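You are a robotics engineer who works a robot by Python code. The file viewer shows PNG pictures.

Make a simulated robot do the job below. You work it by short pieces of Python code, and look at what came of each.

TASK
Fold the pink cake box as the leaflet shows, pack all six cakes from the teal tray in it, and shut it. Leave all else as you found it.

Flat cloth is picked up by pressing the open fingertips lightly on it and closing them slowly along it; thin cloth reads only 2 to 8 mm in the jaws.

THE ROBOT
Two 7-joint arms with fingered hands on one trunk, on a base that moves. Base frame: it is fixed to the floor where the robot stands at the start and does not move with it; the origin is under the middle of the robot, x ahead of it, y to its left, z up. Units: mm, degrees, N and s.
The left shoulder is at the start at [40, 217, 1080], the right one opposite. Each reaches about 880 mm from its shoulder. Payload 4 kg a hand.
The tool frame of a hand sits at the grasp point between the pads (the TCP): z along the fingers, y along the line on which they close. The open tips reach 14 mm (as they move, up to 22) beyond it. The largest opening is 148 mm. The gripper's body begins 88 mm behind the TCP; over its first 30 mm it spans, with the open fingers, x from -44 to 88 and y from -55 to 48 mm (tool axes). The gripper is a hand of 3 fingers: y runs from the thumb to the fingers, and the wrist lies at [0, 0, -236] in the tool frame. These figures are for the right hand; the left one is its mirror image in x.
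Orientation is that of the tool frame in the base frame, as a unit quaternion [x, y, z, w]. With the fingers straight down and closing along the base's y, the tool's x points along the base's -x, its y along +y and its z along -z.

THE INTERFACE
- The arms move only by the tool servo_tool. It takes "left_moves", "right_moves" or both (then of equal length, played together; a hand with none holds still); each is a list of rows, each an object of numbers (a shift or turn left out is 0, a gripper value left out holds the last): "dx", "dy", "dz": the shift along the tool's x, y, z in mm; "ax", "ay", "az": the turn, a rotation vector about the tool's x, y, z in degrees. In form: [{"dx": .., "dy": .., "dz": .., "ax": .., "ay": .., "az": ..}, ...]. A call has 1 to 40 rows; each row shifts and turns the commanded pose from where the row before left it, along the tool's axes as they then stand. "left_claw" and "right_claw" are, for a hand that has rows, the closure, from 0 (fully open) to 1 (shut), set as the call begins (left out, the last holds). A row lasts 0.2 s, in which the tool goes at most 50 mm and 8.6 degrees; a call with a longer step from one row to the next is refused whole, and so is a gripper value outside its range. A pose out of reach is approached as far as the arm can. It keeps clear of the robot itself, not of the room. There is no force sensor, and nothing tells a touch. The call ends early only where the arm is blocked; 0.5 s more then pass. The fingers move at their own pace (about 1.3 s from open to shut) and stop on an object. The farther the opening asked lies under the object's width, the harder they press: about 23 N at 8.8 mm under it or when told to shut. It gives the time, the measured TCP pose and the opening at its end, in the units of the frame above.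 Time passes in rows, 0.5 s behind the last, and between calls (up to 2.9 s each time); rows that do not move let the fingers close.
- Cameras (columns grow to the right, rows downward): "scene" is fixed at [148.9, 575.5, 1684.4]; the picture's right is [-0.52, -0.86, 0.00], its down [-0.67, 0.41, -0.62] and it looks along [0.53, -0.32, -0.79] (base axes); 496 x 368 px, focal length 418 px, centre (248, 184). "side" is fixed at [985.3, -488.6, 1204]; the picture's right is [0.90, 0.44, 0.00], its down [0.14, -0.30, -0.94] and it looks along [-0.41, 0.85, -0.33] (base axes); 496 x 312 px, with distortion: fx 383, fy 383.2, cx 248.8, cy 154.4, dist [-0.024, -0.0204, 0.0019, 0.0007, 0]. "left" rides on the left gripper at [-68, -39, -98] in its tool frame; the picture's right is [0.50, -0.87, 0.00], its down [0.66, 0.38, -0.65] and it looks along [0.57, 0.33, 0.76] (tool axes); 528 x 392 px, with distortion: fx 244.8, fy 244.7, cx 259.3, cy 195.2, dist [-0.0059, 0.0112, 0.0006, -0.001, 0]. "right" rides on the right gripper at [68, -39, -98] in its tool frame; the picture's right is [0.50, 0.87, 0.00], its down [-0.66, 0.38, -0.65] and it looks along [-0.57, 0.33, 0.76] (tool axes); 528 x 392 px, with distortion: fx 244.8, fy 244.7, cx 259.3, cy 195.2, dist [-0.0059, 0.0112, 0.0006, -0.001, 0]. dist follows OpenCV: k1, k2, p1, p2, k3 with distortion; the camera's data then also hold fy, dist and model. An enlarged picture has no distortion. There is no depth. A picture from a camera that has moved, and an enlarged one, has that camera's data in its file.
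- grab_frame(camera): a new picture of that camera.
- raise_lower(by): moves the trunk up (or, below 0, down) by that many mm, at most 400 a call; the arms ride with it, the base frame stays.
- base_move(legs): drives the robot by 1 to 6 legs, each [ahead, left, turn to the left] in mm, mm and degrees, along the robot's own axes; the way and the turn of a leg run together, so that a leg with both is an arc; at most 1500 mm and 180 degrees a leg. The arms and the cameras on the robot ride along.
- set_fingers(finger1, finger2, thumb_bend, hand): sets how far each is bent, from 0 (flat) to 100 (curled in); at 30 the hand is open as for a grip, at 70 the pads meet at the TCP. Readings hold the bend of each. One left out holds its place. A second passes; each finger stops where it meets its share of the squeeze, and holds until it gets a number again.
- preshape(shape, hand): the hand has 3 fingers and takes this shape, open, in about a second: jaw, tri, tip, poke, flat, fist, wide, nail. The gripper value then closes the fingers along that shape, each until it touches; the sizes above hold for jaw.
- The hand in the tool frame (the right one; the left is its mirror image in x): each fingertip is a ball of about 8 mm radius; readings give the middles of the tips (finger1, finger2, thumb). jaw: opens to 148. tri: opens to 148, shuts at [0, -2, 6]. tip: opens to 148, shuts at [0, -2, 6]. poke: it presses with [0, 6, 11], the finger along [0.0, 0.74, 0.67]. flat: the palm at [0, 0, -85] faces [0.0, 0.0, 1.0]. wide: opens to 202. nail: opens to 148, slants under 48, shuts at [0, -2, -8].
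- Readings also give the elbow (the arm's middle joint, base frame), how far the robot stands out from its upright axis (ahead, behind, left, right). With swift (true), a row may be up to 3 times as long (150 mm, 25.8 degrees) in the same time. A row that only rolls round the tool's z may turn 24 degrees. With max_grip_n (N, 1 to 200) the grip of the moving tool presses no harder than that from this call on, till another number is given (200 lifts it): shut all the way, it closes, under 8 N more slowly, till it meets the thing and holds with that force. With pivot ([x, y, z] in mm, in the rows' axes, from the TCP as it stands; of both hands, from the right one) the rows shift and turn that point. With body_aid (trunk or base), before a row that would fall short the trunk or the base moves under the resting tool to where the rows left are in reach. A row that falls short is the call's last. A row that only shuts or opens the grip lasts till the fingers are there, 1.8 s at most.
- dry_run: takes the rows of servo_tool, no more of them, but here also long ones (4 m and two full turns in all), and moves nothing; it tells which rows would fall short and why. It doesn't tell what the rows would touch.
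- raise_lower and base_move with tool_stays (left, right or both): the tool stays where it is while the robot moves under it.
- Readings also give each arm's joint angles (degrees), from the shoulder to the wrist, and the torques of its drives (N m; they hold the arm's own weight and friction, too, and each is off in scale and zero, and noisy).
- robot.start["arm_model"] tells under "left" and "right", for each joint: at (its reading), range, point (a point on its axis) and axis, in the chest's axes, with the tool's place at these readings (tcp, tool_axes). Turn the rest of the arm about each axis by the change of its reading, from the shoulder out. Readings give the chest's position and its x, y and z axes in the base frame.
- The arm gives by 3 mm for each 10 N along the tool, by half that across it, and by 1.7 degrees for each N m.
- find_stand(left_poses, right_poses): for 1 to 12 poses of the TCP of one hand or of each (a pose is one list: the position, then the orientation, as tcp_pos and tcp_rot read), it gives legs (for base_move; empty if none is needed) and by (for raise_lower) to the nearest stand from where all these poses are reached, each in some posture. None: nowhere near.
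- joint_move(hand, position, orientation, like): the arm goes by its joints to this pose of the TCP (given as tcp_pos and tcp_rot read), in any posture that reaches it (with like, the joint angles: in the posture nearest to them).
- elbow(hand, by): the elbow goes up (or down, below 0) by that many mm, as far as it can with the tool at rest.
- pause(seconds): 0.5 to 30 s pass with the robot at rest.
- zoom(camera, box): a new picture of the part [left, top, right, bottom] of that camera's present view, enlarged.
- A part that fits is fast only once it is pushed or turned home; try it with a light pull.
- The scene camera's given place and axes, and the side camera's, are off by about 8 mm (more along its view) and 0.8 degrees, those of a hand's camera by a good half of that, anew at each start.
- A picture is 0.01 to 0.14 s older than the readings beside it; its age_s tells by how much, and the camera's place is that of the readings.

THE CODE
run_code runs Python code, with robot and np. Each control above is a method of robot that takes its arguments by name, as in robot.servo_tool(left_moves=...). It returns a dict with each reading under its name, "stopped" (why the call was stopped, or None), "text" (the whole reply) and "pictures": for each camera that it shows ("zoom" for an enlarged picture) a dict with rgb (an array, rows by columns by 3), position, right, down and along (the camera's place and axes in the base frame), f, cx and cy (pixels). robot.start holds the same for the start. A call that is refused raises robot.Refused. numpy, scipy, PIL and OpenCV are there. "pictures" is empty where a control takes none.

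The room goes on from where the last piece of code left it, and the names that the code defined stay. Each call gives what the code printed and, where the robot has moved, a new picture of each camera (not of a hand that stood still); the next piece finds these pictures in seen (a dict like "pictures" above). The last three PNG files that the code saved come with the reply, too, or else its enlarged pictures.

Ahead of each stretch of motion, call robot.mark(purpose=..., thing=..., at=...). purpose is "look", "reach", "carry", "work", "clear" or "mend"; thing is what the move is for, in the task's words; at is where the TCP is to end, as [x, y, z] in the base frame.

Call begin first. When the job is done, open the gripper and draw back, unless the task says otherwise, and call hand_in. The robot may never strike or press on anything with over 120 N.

Request:
begin()

```text
The code runs in /workdir/runs/start0.
t: 0.0
left_tcp_pos: [371.4, 262.0, 1051.0]
left_tcp_rot: [-0.001, 1.0, -0.001, -0.002]
left_width: 147.7
left_shape: jaw
left_bend: [30.0, 30.0, 30.0]
left_fingertips: [[-71.1, 40.9, 5.1], [71.0, 40.9, 6.4], [0.0, -82.6, 6.0]]
left_joint angles: [117.1, 54.3, -82.4, 118.4, -112.9, 137.0, -72.1]
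left_joint torques: [11.56, -4.04, 5.68, -2.9, -0.08, 0.02, -0.03]
left_elbow: [247.8, 496.8, 1192.3]
right_tcp_pos: [444.7, -84.1, 1047.0]
right_tcp_rot: [0.002, 1.0, 0.0, -0.001]
right_width: 148.0
right_shape: jaw
right_bend: [30.0, 30.0, 30.0]
right_fingertips: [[71.5, 41.3, 6.6], [-70.8, 40.9, 6.5], [0.0, -82.2, 5.4]]
right_joint angles: [111.9, 24.9, -82.6, 99.3, -113.3, 128.5, 122.3]
right_joint torques: [17.64, -0.54, 6.16, -2.63, 0.33, 0.09, -0.16]
right_elbow: [355.0, -345.3, 1212.6]
trunk travel left (down, up): [-250.0, 256.0]
robot x, y, heading: [2.0, 0.9, -0.3]
stands out: [527.0, 276.0, 565.0, 407.0]
chest position: [5.2, 1.3, 1079.0]
chest axes: [[1.0, 0.0, -0.0042], [0.0, 1.0, -0.0009], [0.0042, 0.0009, 1.0]]
at 0 s; pictures: scene, right, left, side
```

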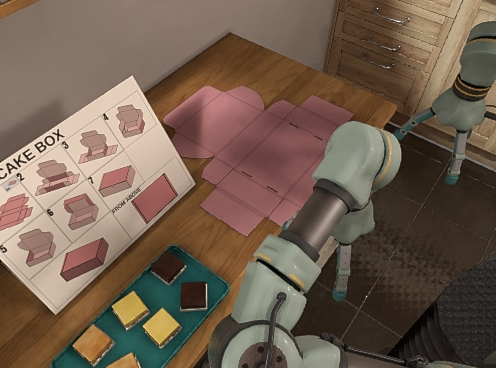

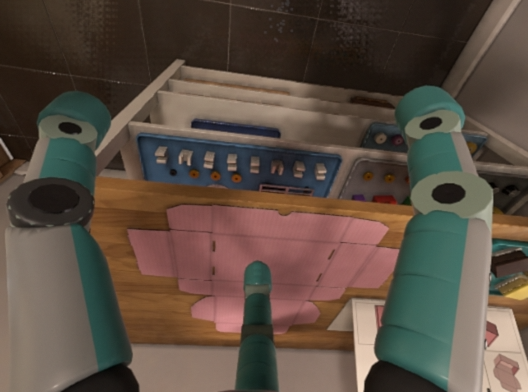

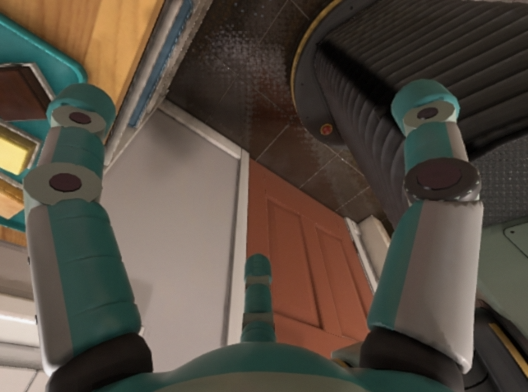

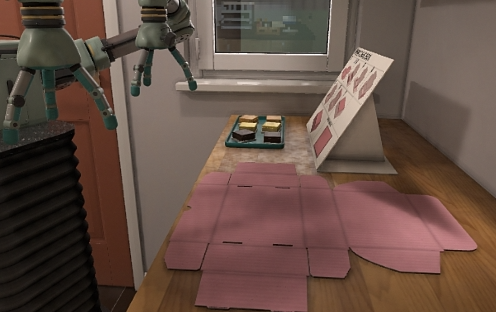

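```python
import numpy as np, cv2
from PIL import Image
print(robot.start.keys())
print(robot.start['arm_model'])
def save(p,name):
    Image.fromarray(np.asarray(p['rgb']).astype(np.uint8)).save(name)
z1=robot.zoom(camera='scene',box=[0,70,200,320]); 
p=z1['pictures']['zoom']; print({k:v for k,v in p.items() if k!='rgb'}, p['rgb'].shape)
save(p,'leaf.png')
z2=robot.zoom(camera='scene',box=[150,70,370,250]); save(z2['pictures']['zoom'],'blank.png')
z3=robot.zoom(camera='side',box=[150,150,496,312]); save(z3['pictures']['zoom'],'blank2.png')
```

```text
dict_keys(['stopped', 'text', 't', 'left_tcp_pos', 'left_tcp_rot', 'left_width', 'left_shape', 'left_bend', 'left_fingertips', 'left_joint angles', 'left_joint torques', 'left_elbow', 'right_tcp_pos', 'right_tcp_rot', 'right_width', 'right_shape', 'right_bend', 'right_fingertips', 'right_joint angles', 'right_joint torques', 'right_elbow', 'trunk travel left (down, up)', 'robot x, y, heading', 'stands out', 'chest position', 'chest axes', 'pictures', 'arm_model'])
{'left': {'at': [117.05, 54.33, -82.41, 118.35, -112.89, 137.01, -72.11], 'range': [[-66.0, 170.0], [-23.0, 147.0], [-147.0, 147.0], [2.0, 144.0], [-164.0, 164.0], [-164.0, 164.0], [-172.0, 172.0]], 'point': [[35.5, 145.5, 1.1], [35.5, 215.6, 1.2], [92.2, 304.6, 30.5], [244.4, 494.9, 113.7], [296.8, 428.6, 154.4], [359.2, 259.6, 211.2], [359.6, 259.6, 156.2]], 'axis': [[0.0, -1.0, -0.0009], [-0.4586, -0.0008, 0.8887], [-0.5182, -0.8121, -0.2681], [0.5499, -0.0763, -0.8317], [-0.3303, 0.8948, -0.3005], [0.2615, 0.8242, 0.5022], [-0.0071, -0.0002, 1.0]], 'slides': [False, False, False, False, False, False, False], 'tcp': [360.9, 259.6, -24.5], 'tool_axes': [[-1.0, -0.001, -0.0071], [-0.001, 1.0, 0.0002], [0.0071, 0.0002, -1.0]]}, 'right': {'at': [111.94, 24.95, -82.56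, 99.29, -113.27, 128.46, 122.33], 'range': [[-66.0, 170.0], [-23.0, 147.0], [-147.0, 147.0], [2.0, 144.0], [-164.0, 164.0], [-164.0, 164.0], [-172.0, 172.0]], 'point': [[35.5, -147.3, 0.8], [35.5, -217.5, 0.8], [127.5, -263.7, 38.2], [352.3, -344.6, 134.0], [396.5, -267.9, 165.0], [434.0, -87.4, 206.5], [434.3, -87.3, 151.5]], 'axis': [[0.0, -1.0, -0.0009], [0.3775, 0.0008, -0.926], [0.8396, -0.422, 0.3419], [-0.4248, -0.1182, 0.8975], [0.1984, 0.9552, 0.2197], [-0.458, 0.7341, -0.5013], [0.0062, 0.0023, -1.0]], 'slides': [False, False, False, False, False, False, False], 'tcp': [435.4, -86.9, -29.1], 'tool_axes': [[-1.0, 0.0027, -0.0062], [0.0026, 1.0, 0.0023], [0.0062, 0.0023, -1.0]]}}
{'position': array([ 148.9,  575.5, 1684.4]), 'right': array([-0.518 , -0.8554,  0.    ]), 'down': array([-0.6721,  0.4069, -0.6187]), 'along': array([ 0.5292, -0.3204, -0.7857]), 'f': 615.2, 'cx': 365.1, 'cy': 167.8, 'age_s': 0.045} (368, 496, 3)
at 0 s; pictures: leaf.png, blank.png, blank2.png
```

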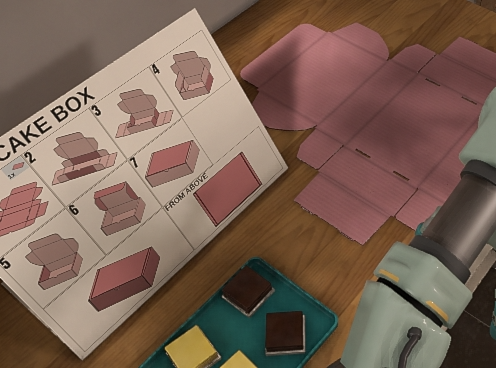

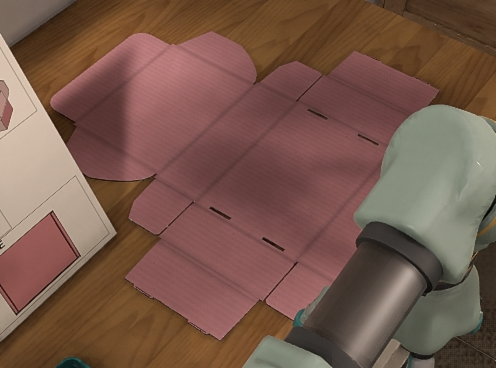

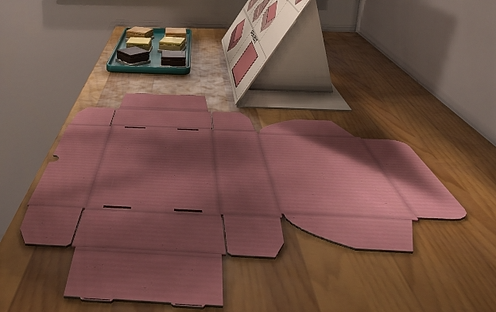

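```python
def zoom(cam,box,name=None,scale=2):
    p=robot.zoom(camera=cam,box=list(box))['pictures']['zoom']
    if name:
        im=Image.fromarray(p['rgb'].astype(np.uint8))
        if scale!=1: im=im.resize((im.width*scale,im.height*scale),Image.LANCZOS)
        im.save(name)
    return p
zoom('scene',[0,150,90,240],'l1.png')
zoom('scene',[70,95,165,180],'l2.png')
zoom('scene',[10,170,120,290],'l3.png')
```

```text
at 0 s; pictures: l1.png, l2.png, l3.png
```

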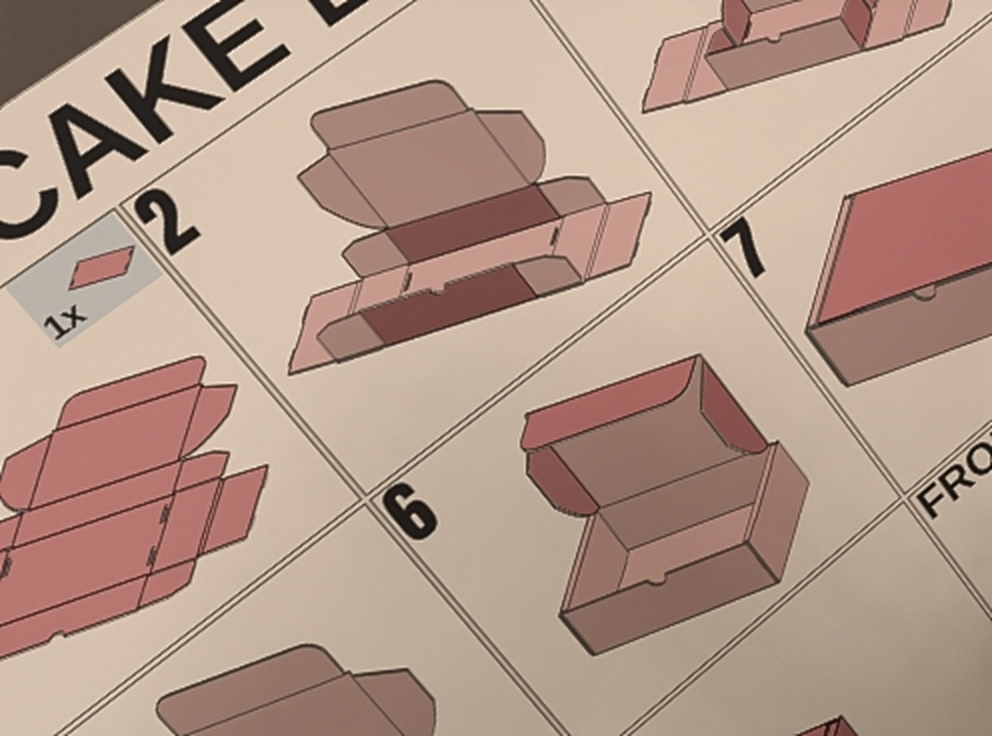

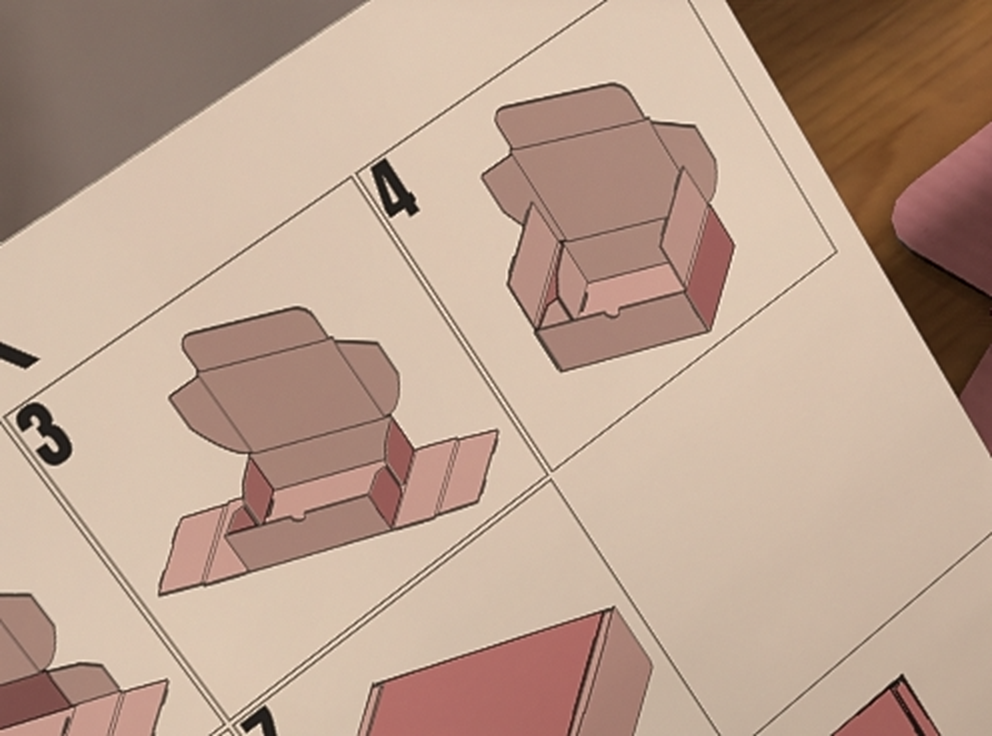

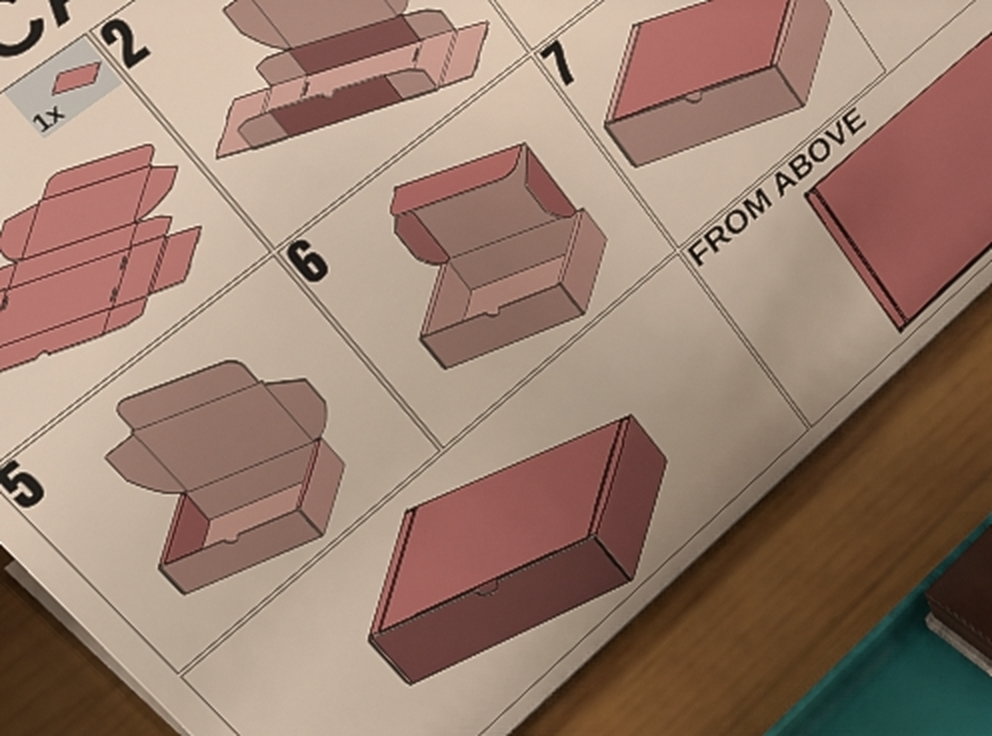

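```python
def ray(p,u,v):
    d=np.array(p['along'])+np.array(p['right'])*(u-p['cx'])/p['f']+np.array(p['down'])*(v-p['cy'])/p['f']
    return np.array(p['position'],float), d/np.linalg.norm(d)
def onz(p,u,v,z):
    o,d=ray(p,u,v); return o+d*(z-o[2])/d[2]
def proj(p,X):
    X=np.asarray(X,float)-np.array(p['position'])
    a=X@np.array(p['along'])
    return np.stack([p['cx']+p['f']*(X@np.array(p['right']))/a, p['cy']+p['f']*(X@np.array(p['down']))/a],-1)
def tri(rays):
    A=np.zeros((3,3));b=np.zeros(3)
    for o,d in rays:
        M=np.eye(3)-np.outer(d,d);A+=M;b+=M@o
    X=np.linalg.solve(A,b)
    return X,[float(np.linalg.norm((np.eye(3)-np.outer(d,d))@(X-o))) for o,d in rays]
S1=zoom('scene',[150,70,370,250],'a.png')
D1=zoom('side',[150,150,496,312],'b.png')
R1=zoom('right',[110,170,430,350],'c.png')
for p in (S1,D1,R1): print({k:v for k,v in p.items() if k!='rgb'}, p['rgb'].shape)
```

```text
{'position': array([ 148.9,  575.5, 1684.4]), 'right': array([-0.518 , -0.8554,  0.    ]), 'down': array([-0.6721,  0.4069, -0.6187]), 'along': array([ 0.5292, -0.3204, -0.7857]), 'f': 854.5, 'cx': 223.5, 'cy': 233.1, 'age_s': 0.045} (368, 496, 3)
{'position': array([ 985.3, -488.6, 1204. ]), 'right': array([0.9003, 0.4353, 0.    ]), 'down': array([ 0.144 , -0.2979, -0.9437]), 'along': array([-0.4107,  0.8496, -0.3309]), 'f': 540.6, 'cx': 140.2, 'cy': 82.3, 'age_s': 0.025} (312, 496, 3)
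{'position': array([ 375. , -125.3, 1145.1]), 'right': array([-0.4972,  0.8677,  0.0013]), 'down': array([0.6582, 0.3762, 0.6521]), 'along': array([ 0.5654,  0.3251, -0.7581]), 'f': 403.5, 'cx': 245.8, 'cy': 89.6, 'age_s': 0.03} (393, 528, 3)
at 0 s; pictures: a.png, b.png, c.png
```

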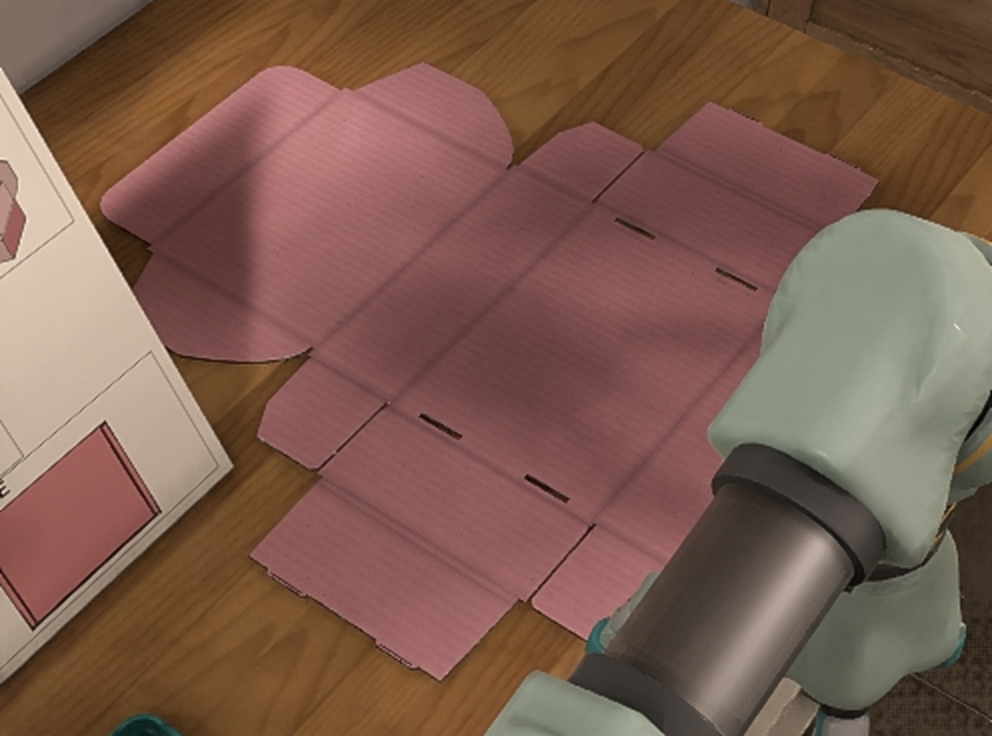

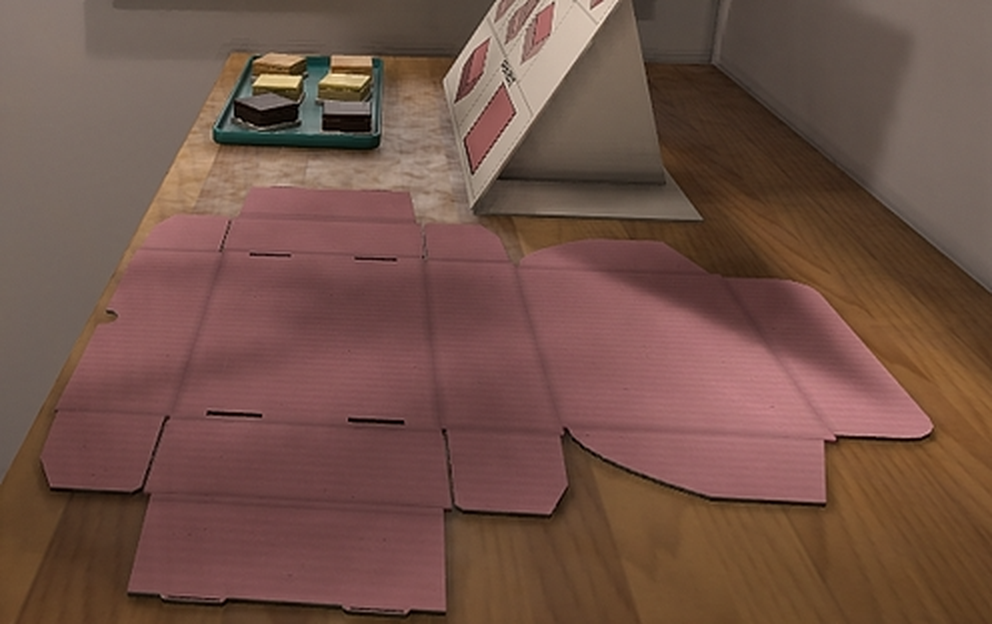

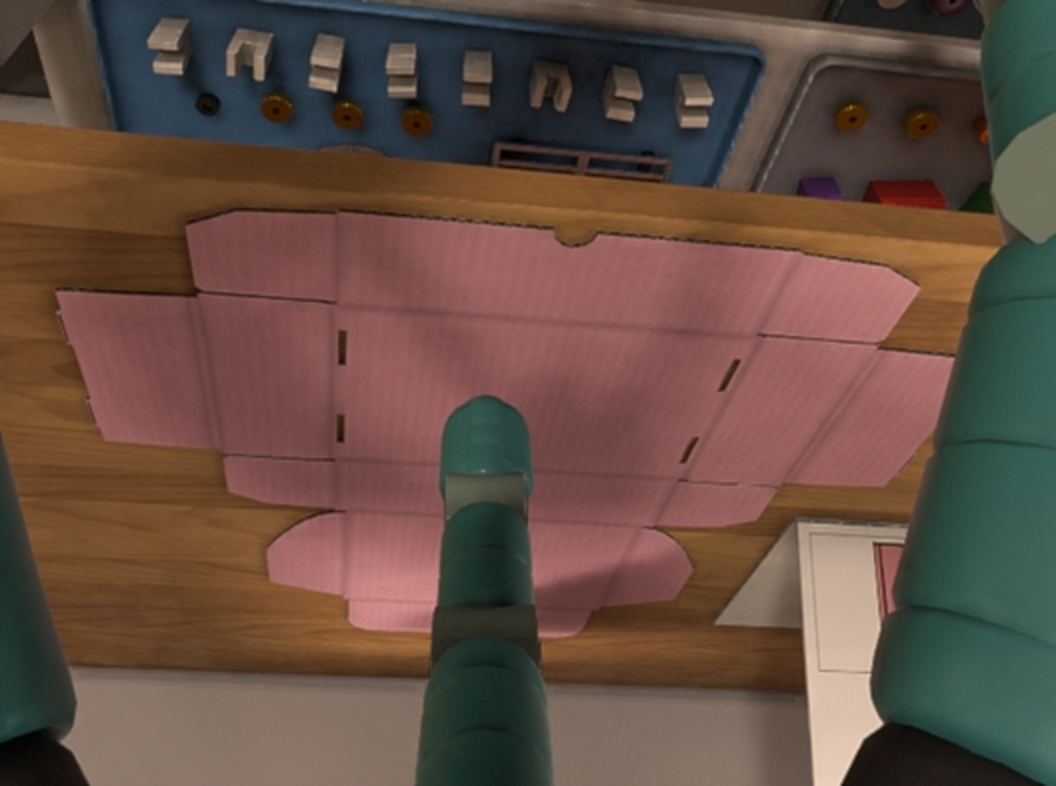

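```python
C={'slotLB':((441,427),(376,259),(690,450)),
'slotLF':((547,488),(270,255),(730,375)),
'slotRB':((635,229),(376,421),(340,428)),
'slotRF':((736,279),(234,414),(342,347)),
'inLB':((250,556),(411,191),(886,486)),
'inLF':((441,681),(251,187),None),
'inRB':((710,101),(445,611),(104,440)),
'inRF':((879,181),(128,593),(56,290)),
'bLB':((388,403),(425,259),(680,481)),
'bLF':((594,524),(222,252),(760,335)),
'bRB':((595,201),(444,429),(334,460)),
'bRF':(None,(167,416),(335,302)),
'dustR':((424,63),(826,502),(269,582)),
}
for k,v in C.items():
    rs=[ray(p,q[0]/2,q[1]/2) for p,q in zip((S1,D1,R1),v) if q]
    X,e=tri(rs); print(k,X.round(1),np.round(e,1))
```

```text
slotLB [725.5 225.9 862.5] [5.1 4.  1.8]
slotLF [650.6 195.3 862.7] [6.  4.3 2.8]
slotRB [808.2  17.5 863.2] [6.8 6.4 3.1]
slotRF [733.2 -13.1 863.6] [7.6 6.6 2.8]
inLB [698.9 374.6 862.5] [5.1 1.4 4.2]
inLF [569.  320.9 864.8] [4.1 4.1]
inRB [ 889.8 -107.9  863.8] [7.6 7.7 4.1]
inRF [ 759.6 -160.8  863.5] [9.  7.6 3.7]
bLB [759.2 244.3 862.5] [5.4 4.6 1.3]
bLF [614.  185.6 862. ] [6.  4.4 2.6]
bRB [844.7  27.4 863.6] [5.8 6.  2. ]
bRF [695.8 -36.  866.5] [1.3 1.3]
dustR [1038.3   52.4  862.6] [4.2 6.  3.9]
at 0 s; pictures: none, as the robot has not moved
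```

```python
zoom('side',[0,0,130,135],'a.png')
zoom('side',[160,220,260,312],'b.png')
zoom('side',[270,220,370,312],'c.png')
```

```text
at 0 s; pictures: a.png, b.png, c.png
```

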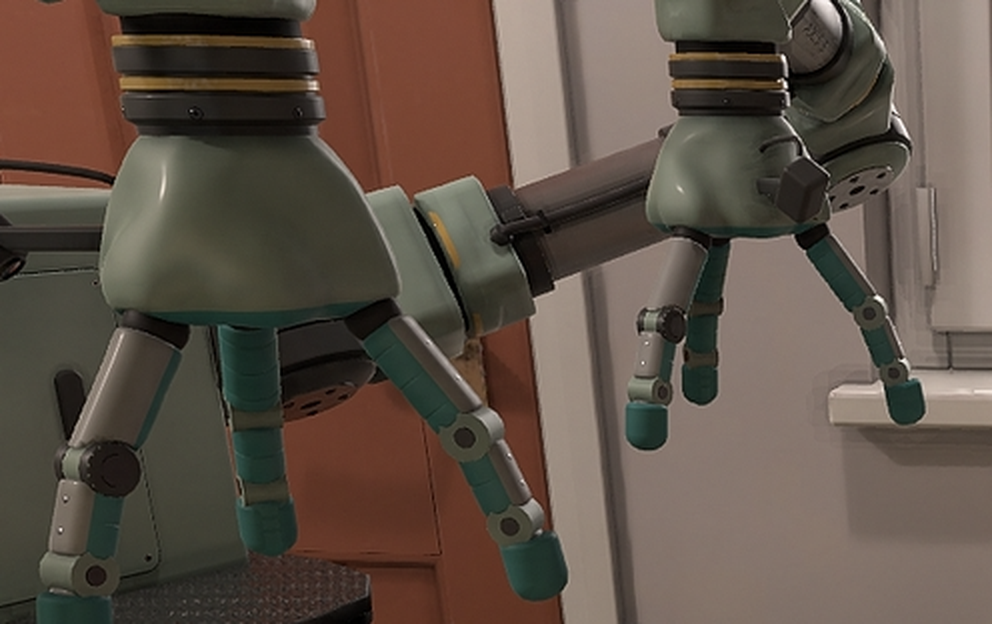

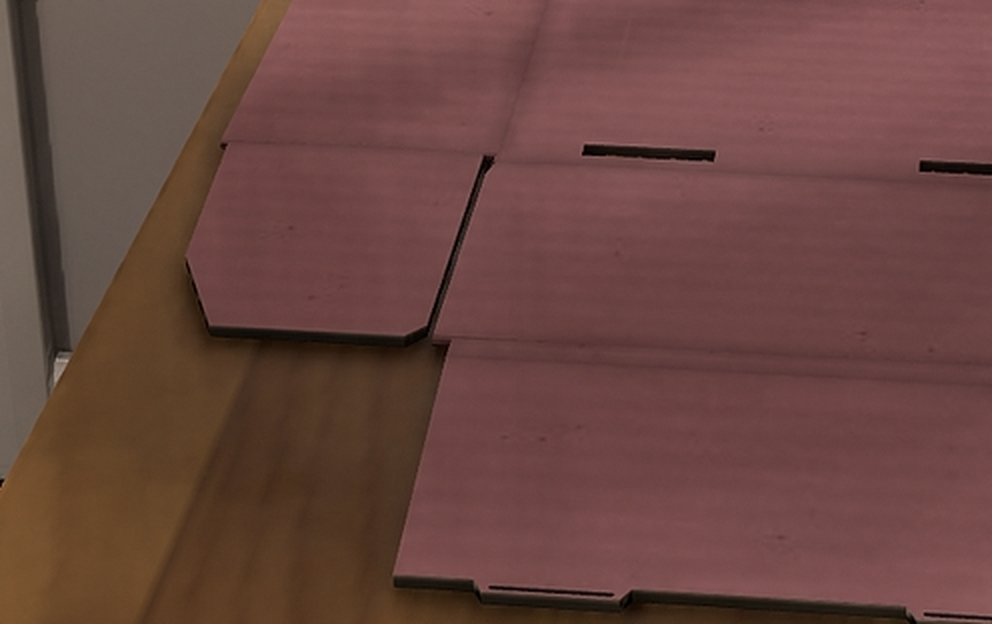

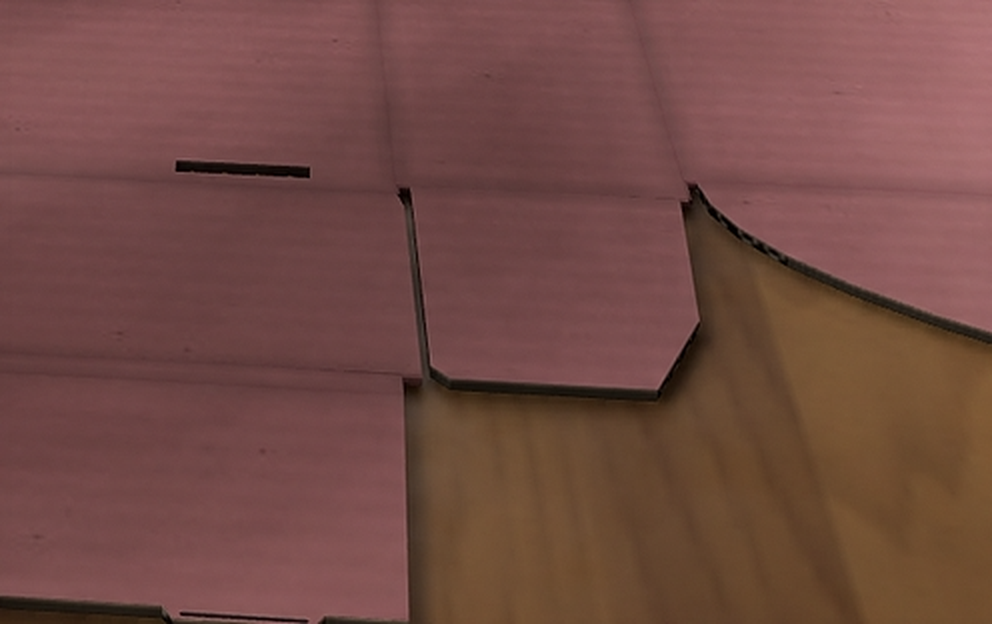

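```python
def bigpic(cam,box,k=4):
    # mosaic of zooms into one pinhole picture, k times enlarged
    W,H={'scene':(496,368),'side':(496,312),'left':(528,392),'right':(528,392)}[cam]
    tw,th=W/k,H/k
    nx=int(np.ceil((box[2]-box[0])/(tw*0.85))); ny=int(np.ceil((box[3]-box[1])/(th*0.85)))
    xs=np.linspace(box[0],max(box[0],box[2]-tw),nx); ys=np.linspace(box[1],max(box[1],box[3]-th),ny)
    ps=[robot.zoom(camera=cam,box=[float(x),float(y),float(min(W,x+tw)),float(min(H,y+th))])['pictures']['zoom'] for y in ys for x in xs]
    f=np.mean([p['f'] for p in ps])
    lo=np.min([[(0-p['cx'])/p['f'],(0-p['cy'])/p['f']] for p in ps],0); hi=np.max([[(p['rgb'].shape[1]-p['cx'])/p['f'],(p['rgb'].shape[0]-p['cy'])/p['f']] for p in ps],0)
    cx,cy=-lo*f; w,h=((hi-lo)*f).astype(int)
    acc=np.zeros((h,w,3));wt=np.zeros((h,w))
    for p in ps:
        s=f/p['f']; M=np.array([[s,0,cx-s*p['cx']+0.5*(s-1)],[0,s,cy-s*p['cy']+0.5*(s-1)]])
        hh,ww=p['rgb'].shape[:2]
        m=np.minimum.outer(np.minimum(np.arange(hh),np.arange(hh)[::-1]),np.minimum(np.arange(ww),np.arange(ww)[::-1])).astype(np.float32)**2
        mw=cv2.warpAffine(m,M,(w,h)); acc+=cv2.warpAffine(p['rgb'].astype(np.float32),M,(w,h))*mw[...,None]; wt+=mw
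    q={k_:ps[0][k_] for k_ in ('position','right','down','along')}
    q.update(rgb=(acc/np.maximum(wt,1e-6)[...,None]).clip(0,255).astype(np.uint8),f=f,cx=cx,cy=cy,cam=cam)
    return q
BS=bigpic('scene',[0,20,496,368],4)
BD=bigpic('side',[0,0,496,312],4)
BR=bigpic('right',[100,130,528,392],4)
def frame(o,ang):
    a=np.radians(ang); T=np.eye(4); T[:3,:3]=[[np.cos(a),-np.sin(a),0],[np.sin(a),np.cos(a),0],[0,0,1]]; T[:3,3]=o; return T
def tf(T,X): return np.asarray(X,float)@T[:3,:3].T+T[:3,3]
B0=frame([729,106,863],21.8)
def rect(p,T,ur,vr,z=0,s=2,grid=50):
    us=np.arange(ur[1],ur[0],-1/s)-0.5/s; vs=np.arange(vr[1],vr[0],-1/s)-0.5/s
    V,U=np.meshgrid(vs,us); X=tf(T,np.stack([U,V,U*0+z],-1)); uv=(proj(p,X)-0.5).astype(np.float32)
    im=cv2.remap(p['rgb'].astype(np.uint8),uv[...,0],uv[...,1],cv2.INTER_CUBIC)
    im=np.ascontiguousarray(im)
    if grid:
        for u in range(int(np.ceil(ur[0]/grid))*grid,int(ur[1]),grid):
            for v in range(int(np.ceil(vr[0]/grid))*grid,int(vr[1]),grid):
                cv2.drawMarker(im,(int((vr[1]-v)*s),int((ur[1]-u)*s)),(0,255,255),cv2.MARKER_CROSS,5,1)
            cv2.putText(im,str(u),(0,int((ur[1]-u)*s)),0,0.4,(255,255,0),1)
        for v in range(int(np.ceil(vr[0]/grid))*grid,int(vr[1]),grid): cv2.putText(im,str(v),(int((vr[1]-v)*s),10),0,0.4,(255,255,0),1)
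    return im
for n,p in zip('abc',(BS,BD,BR)):
    Image.fromarray(rect(p,B0,(-230,480),(-400,720),s=1.2)).save(n+'.png'); print(p['rgb'].shape)
```

```text
(1392, 1984, 3)
(1252, 1992, 3)
(1048, 1708, 3)
at 0 s; pictures: a.png, b.png, c.png
```

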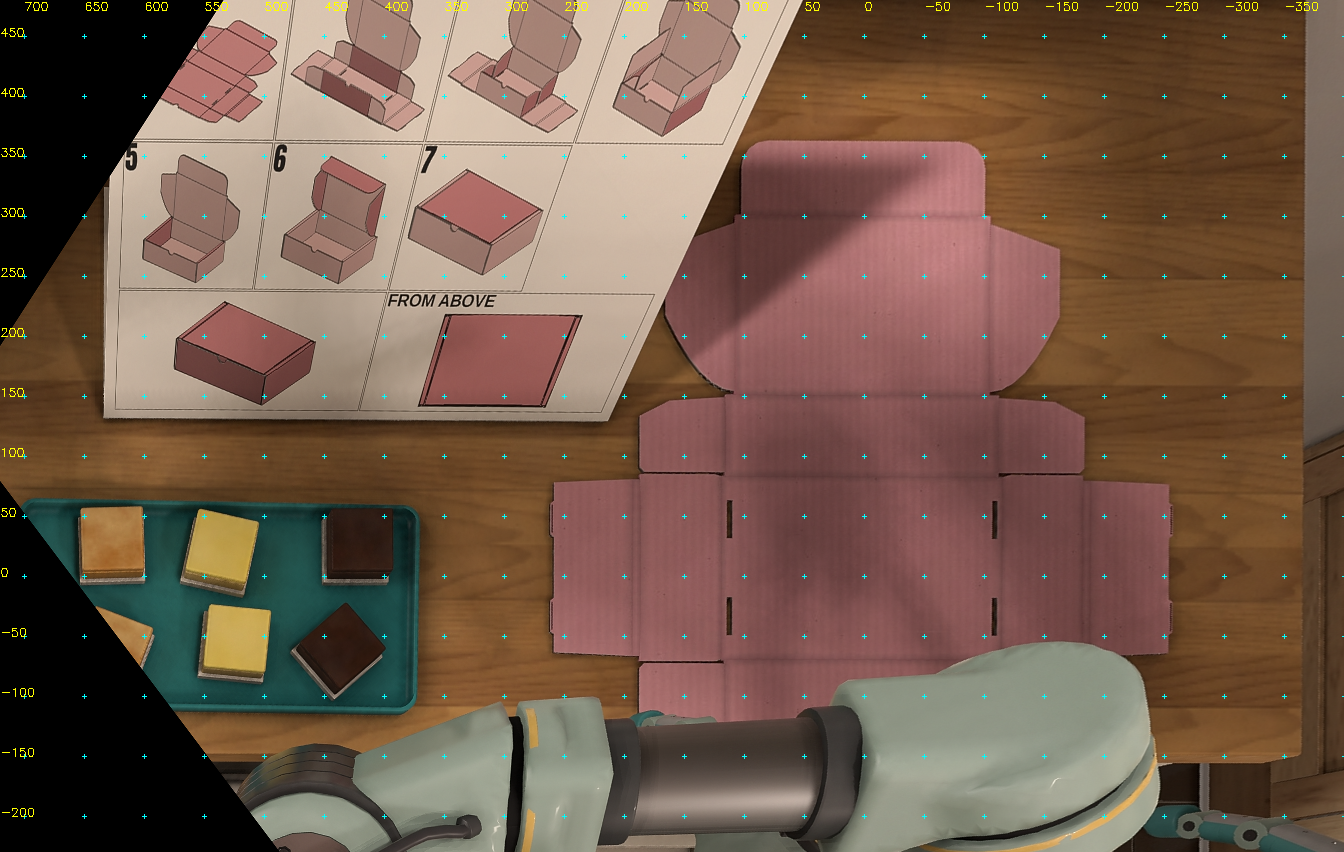

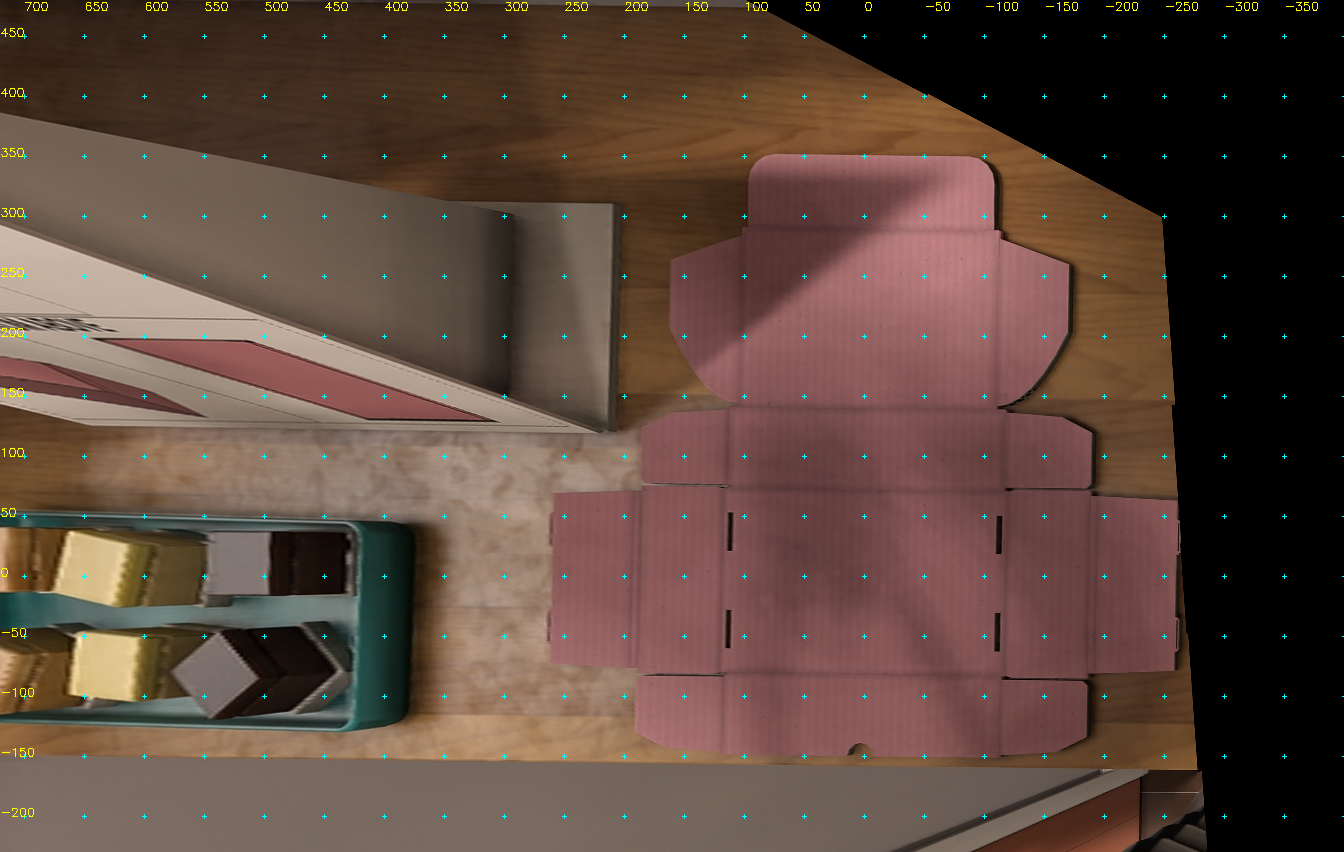

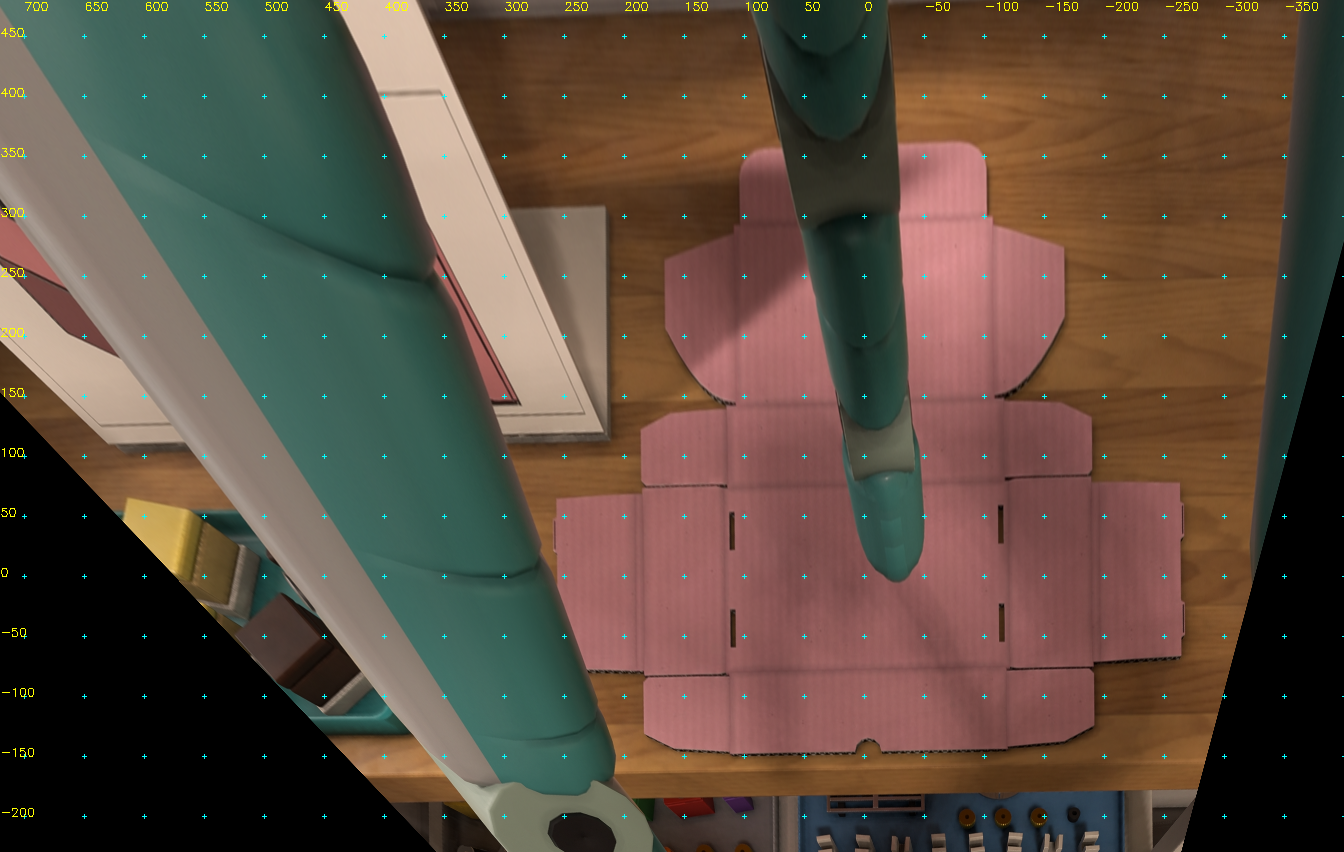

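```python
from scipy.spatial.transform import Rotation as Rot
def pose(r,h):
    T=np.eye(4); T[:3,:3]=Rot.from_quat(r[h+'_tcp_rot']).as_matrix(); T[:3,3]=r[h+'_tcp_pos']; return T
def tips(r,h): return tf(pose(r,h),r[h+'_fingertips'])
st=robot.start
def crops(p,Xs,rad=25,sz=300,ball=8):
    out=[]
    for X in Xs:
        c=proj(p,X); dist=(np.array(X)-p['position'])@p['along']; pxmm=p['f']/dist
        s=sz/(2*rad*pxmm)
        M=np.array([[s,0,sz/2-s*c[0]+0.5*(s-1)],[0,s,sz/2-s*c[1]+0.5*(s-1)]])
        im=cv2.warpAffine(p['rgb'].astype(np.uint8),M,(sz,sz),flags=cv2.INTER_CUBIC)
        if ball: cv2.circle(im,(sz//2,sz//2),int(ball*pxmm*s),(255,255,0),1)
        cv2.drawMarker(im,(sz//2,sz//2),(255,0,0),cv2.MARKER_CROSS,9,1)
        out.append(im)
    return out
TP=np.vstack([tips(st,'right'),tips(st,'left')])
a=crops(BD,TP); b=crops(BS,TP)
Image.fromarray(np.vstack([np.hstack(a[:3]),np.hstack(a[3:])])).save('a.png')
Image.fromarray(np.vstack([np.hstack(b[:3]),np.hstack(b[3:])])).save('b.png')
FR=bigpic('right',[0,0,528,392],2); FL=bigpic('left',[0,0,528,392],2)
Image.fromarray(np.vstack([np.hstack(crops(FR,TP[:3])),np.hstack(crops(FL,TP[3:]))])).save('c.png')
```

```text
at 0 s; pictures: a.png, b.png, c.png
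```

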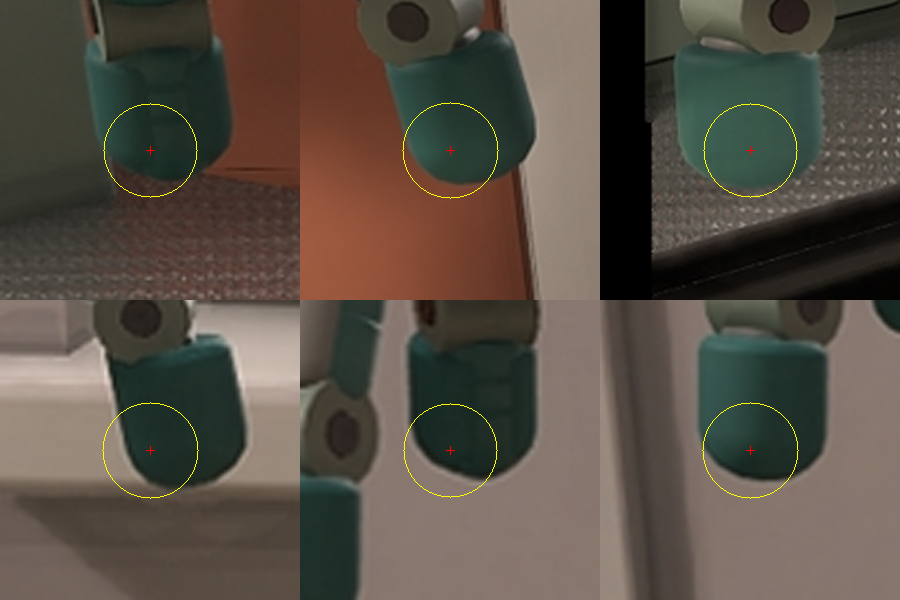

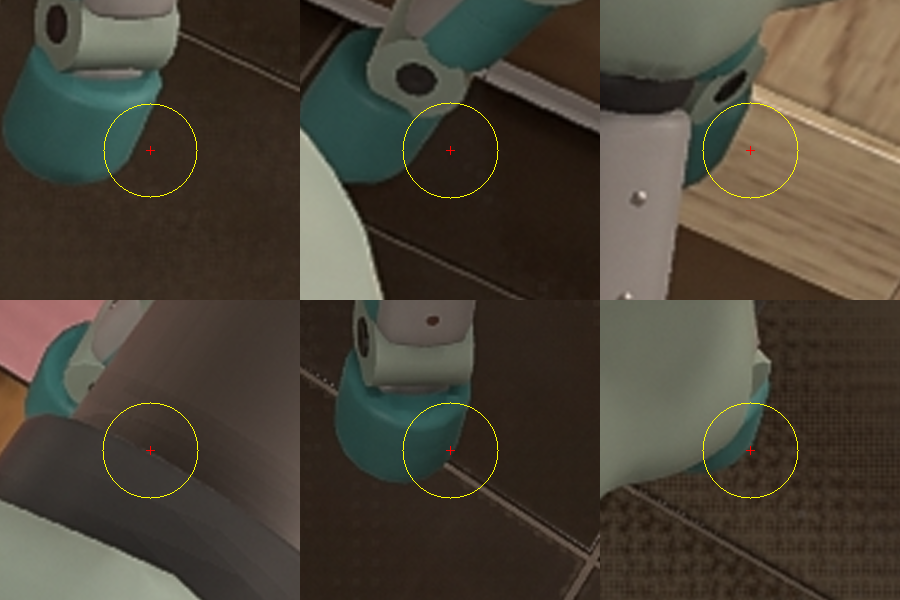

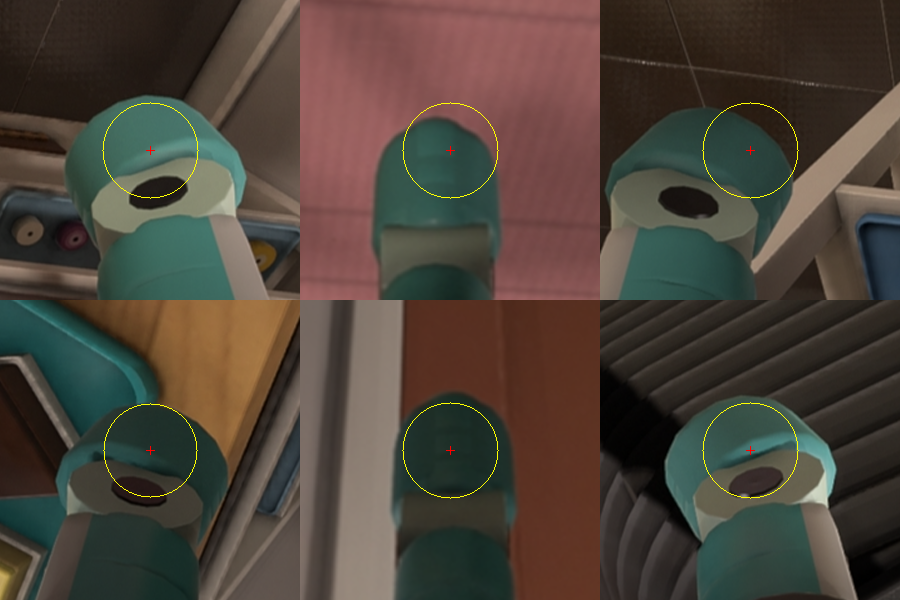

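```python
from scipy.optimize import least_squares
def corr(p,c):
    # c: shift along own axes (3, mm), rotation about own axes (3, deg)
    R=np.stack([p['right'],p['down'],p['along']],1).astype(float)
    U,_,Vt=np.linalg.svd(R); R=U@Vt
    R2=R@Rot.from_rotvec(np.radians(c[3:6])).as_matrix()
    q=dict(p); q['position']=np.array(p['position'],float)+R@c[:3]; q['right'],q['down'],q['along']=R2.T
    return q
def croppix(p,X,xy,rad=25,sz=300):
    c=proj(p,X); dist=(np.array(X)-p['position'])@p['along']; s=sz/(2*rad*p['f']/dist)
    return c+(np.array(xy)-sz/2)/s
known=[] # cam, pic, X, pixel, sigma mm
for X,xy in zip(TP,[(165,133),(168,135),(148,142),(187,140),(175,132),(163,133)]): known.append(('side',BD,X,croppix(BD,X,xy),1.5))
for i,xy in [(0,(72,130)),(1,(62,130)),(4,(103,128))]: known.append(('scene',BS,TP[i],croppix(BS,TP[i],xy),2))
for i,xy in [(0,(153,150)),(1,(137,165)),(2,(105,160))]: known.append(('right',FR,TP[i],croppix(FR,TP[i],xy),2.5))
names=list(C)
def res(x):
    cc={'scene':x[0:6],'side':x[6:12],'right':x[12:18]}; z=x[18]; P=x[19:].reshape(-1,3)
    r=[x[0:6]/[4,4,7,.5,.5,.5],x[6:12]/[4,4,7,.5,.5,.5],x[12:18]/[2.5,2.5,3.5,.3,.3,.3]]
    ps=[corr(S1,cc['scene']),corr(D1,cc['side']),corr(R1,cc['right'])]
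    for n,X in zip(names,P):
        for p,q in zip(ps,C[n]):
            if q: r.append((proj(p,X)-np.array(q)/2)/0.6)
        r.append([(X[2]-z)/(0.5 if n[0] in 'sb' else 3)])
    for cam,p,X,px,sg in known:
        q=corr(p,cc[cam]); d=(X-q['position'])@q['along']; r.append((proj(q,X)-px)*d/q['f']/sg)
    return np.concatenate(r)
P0=np.array([tri([ray(p,q[0]/2,q[1]/2) for p,q in zip((S1,D1,R1),C[n]) if q])[0] for n in names])
s=least_squares(res,np.r_[np.zeros(18),863,P0.ravel()])
np.set_printoptions(precision=2,suppress=True,linewidth=150)
print(s.cost,len(s.fun),s.x[:18].reshape(3,6),s.x[18]); sd=np.sqrt(np.diag(np.linalg.inv(s.jac.T@s.jac))); print(sd[:22])
CAL={'scene':s.x[:6],'side':s.x[6:12],'right':s.x[12:18],'left':np.zeros(6)}
PP=dict(zip(names,s.x[19:].reshape(-1,3)))
ctr=np.mean([PP[k] for k in names[:4]],0); vv=PP['slotLB']+PP['slotLF']-PP['slotRB']-PP['slotRF']; ang=np.degrees(np.arctan2(vv[1],vv[0]))-90
B0=frame([ctr[0],ctr[1],s.x[18]],ang); print(ctr,ang)
for n in names: print(n,tf(np.linalg.inv(B0),PP[n]))
for n,p in zip('abc',(BS,BD,BR)):
    Image.fromarray(rect(corr(p,CAL[p['cam']]),B0,(-200,380),(-290,290),s=2)).save(n+'.png')
```

```text
16.964804778866537 129 [[ 2.16  2.77 -1.52 -0.01  0.61  0.  ]
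 [ 1.08  0.12  6.   -0.03 -0.35 -0.28]
 [ 2.03 -1.61  2.55  0.08  0.04  0.92]] 864.5213456233043
[2.79 2.62 3.76 0.17 0.17 0.16 2.53 1.79 2.69 0.12 0.15 0.17 1.23 1.11 1.25 0.16 0.18 0.13 1.26 1.47 1.65 1.32]
[722.85 100.63 864.55] 21.481633119533598
slotLB [ 40.06 110.96  -0.06]
slotLF [-40.06 110.52   0.01]
slotRB [  40.13 -110.66    0.01]
slotRF [ -40.13 -110.83    0.13]
inLB [ 69.85 257.41   0.08]
inLF [-70.32 256.95  -0.1 ]
inRB [  69.82 -256.15   -0.02]
inRF [ -69.51 -256.18   -0.71]
bLB [ 77.81 115.49  -0.06]
bLF [-77.39 115.16  -0.21]
bRB [  77.47 -115.14    0.14]
bRF [ -77.79 -115.23    0.05]
dustR [ 263.98 -163.75   -0.13]
at 0 s; pictures: a.png, b.png, c.png
```

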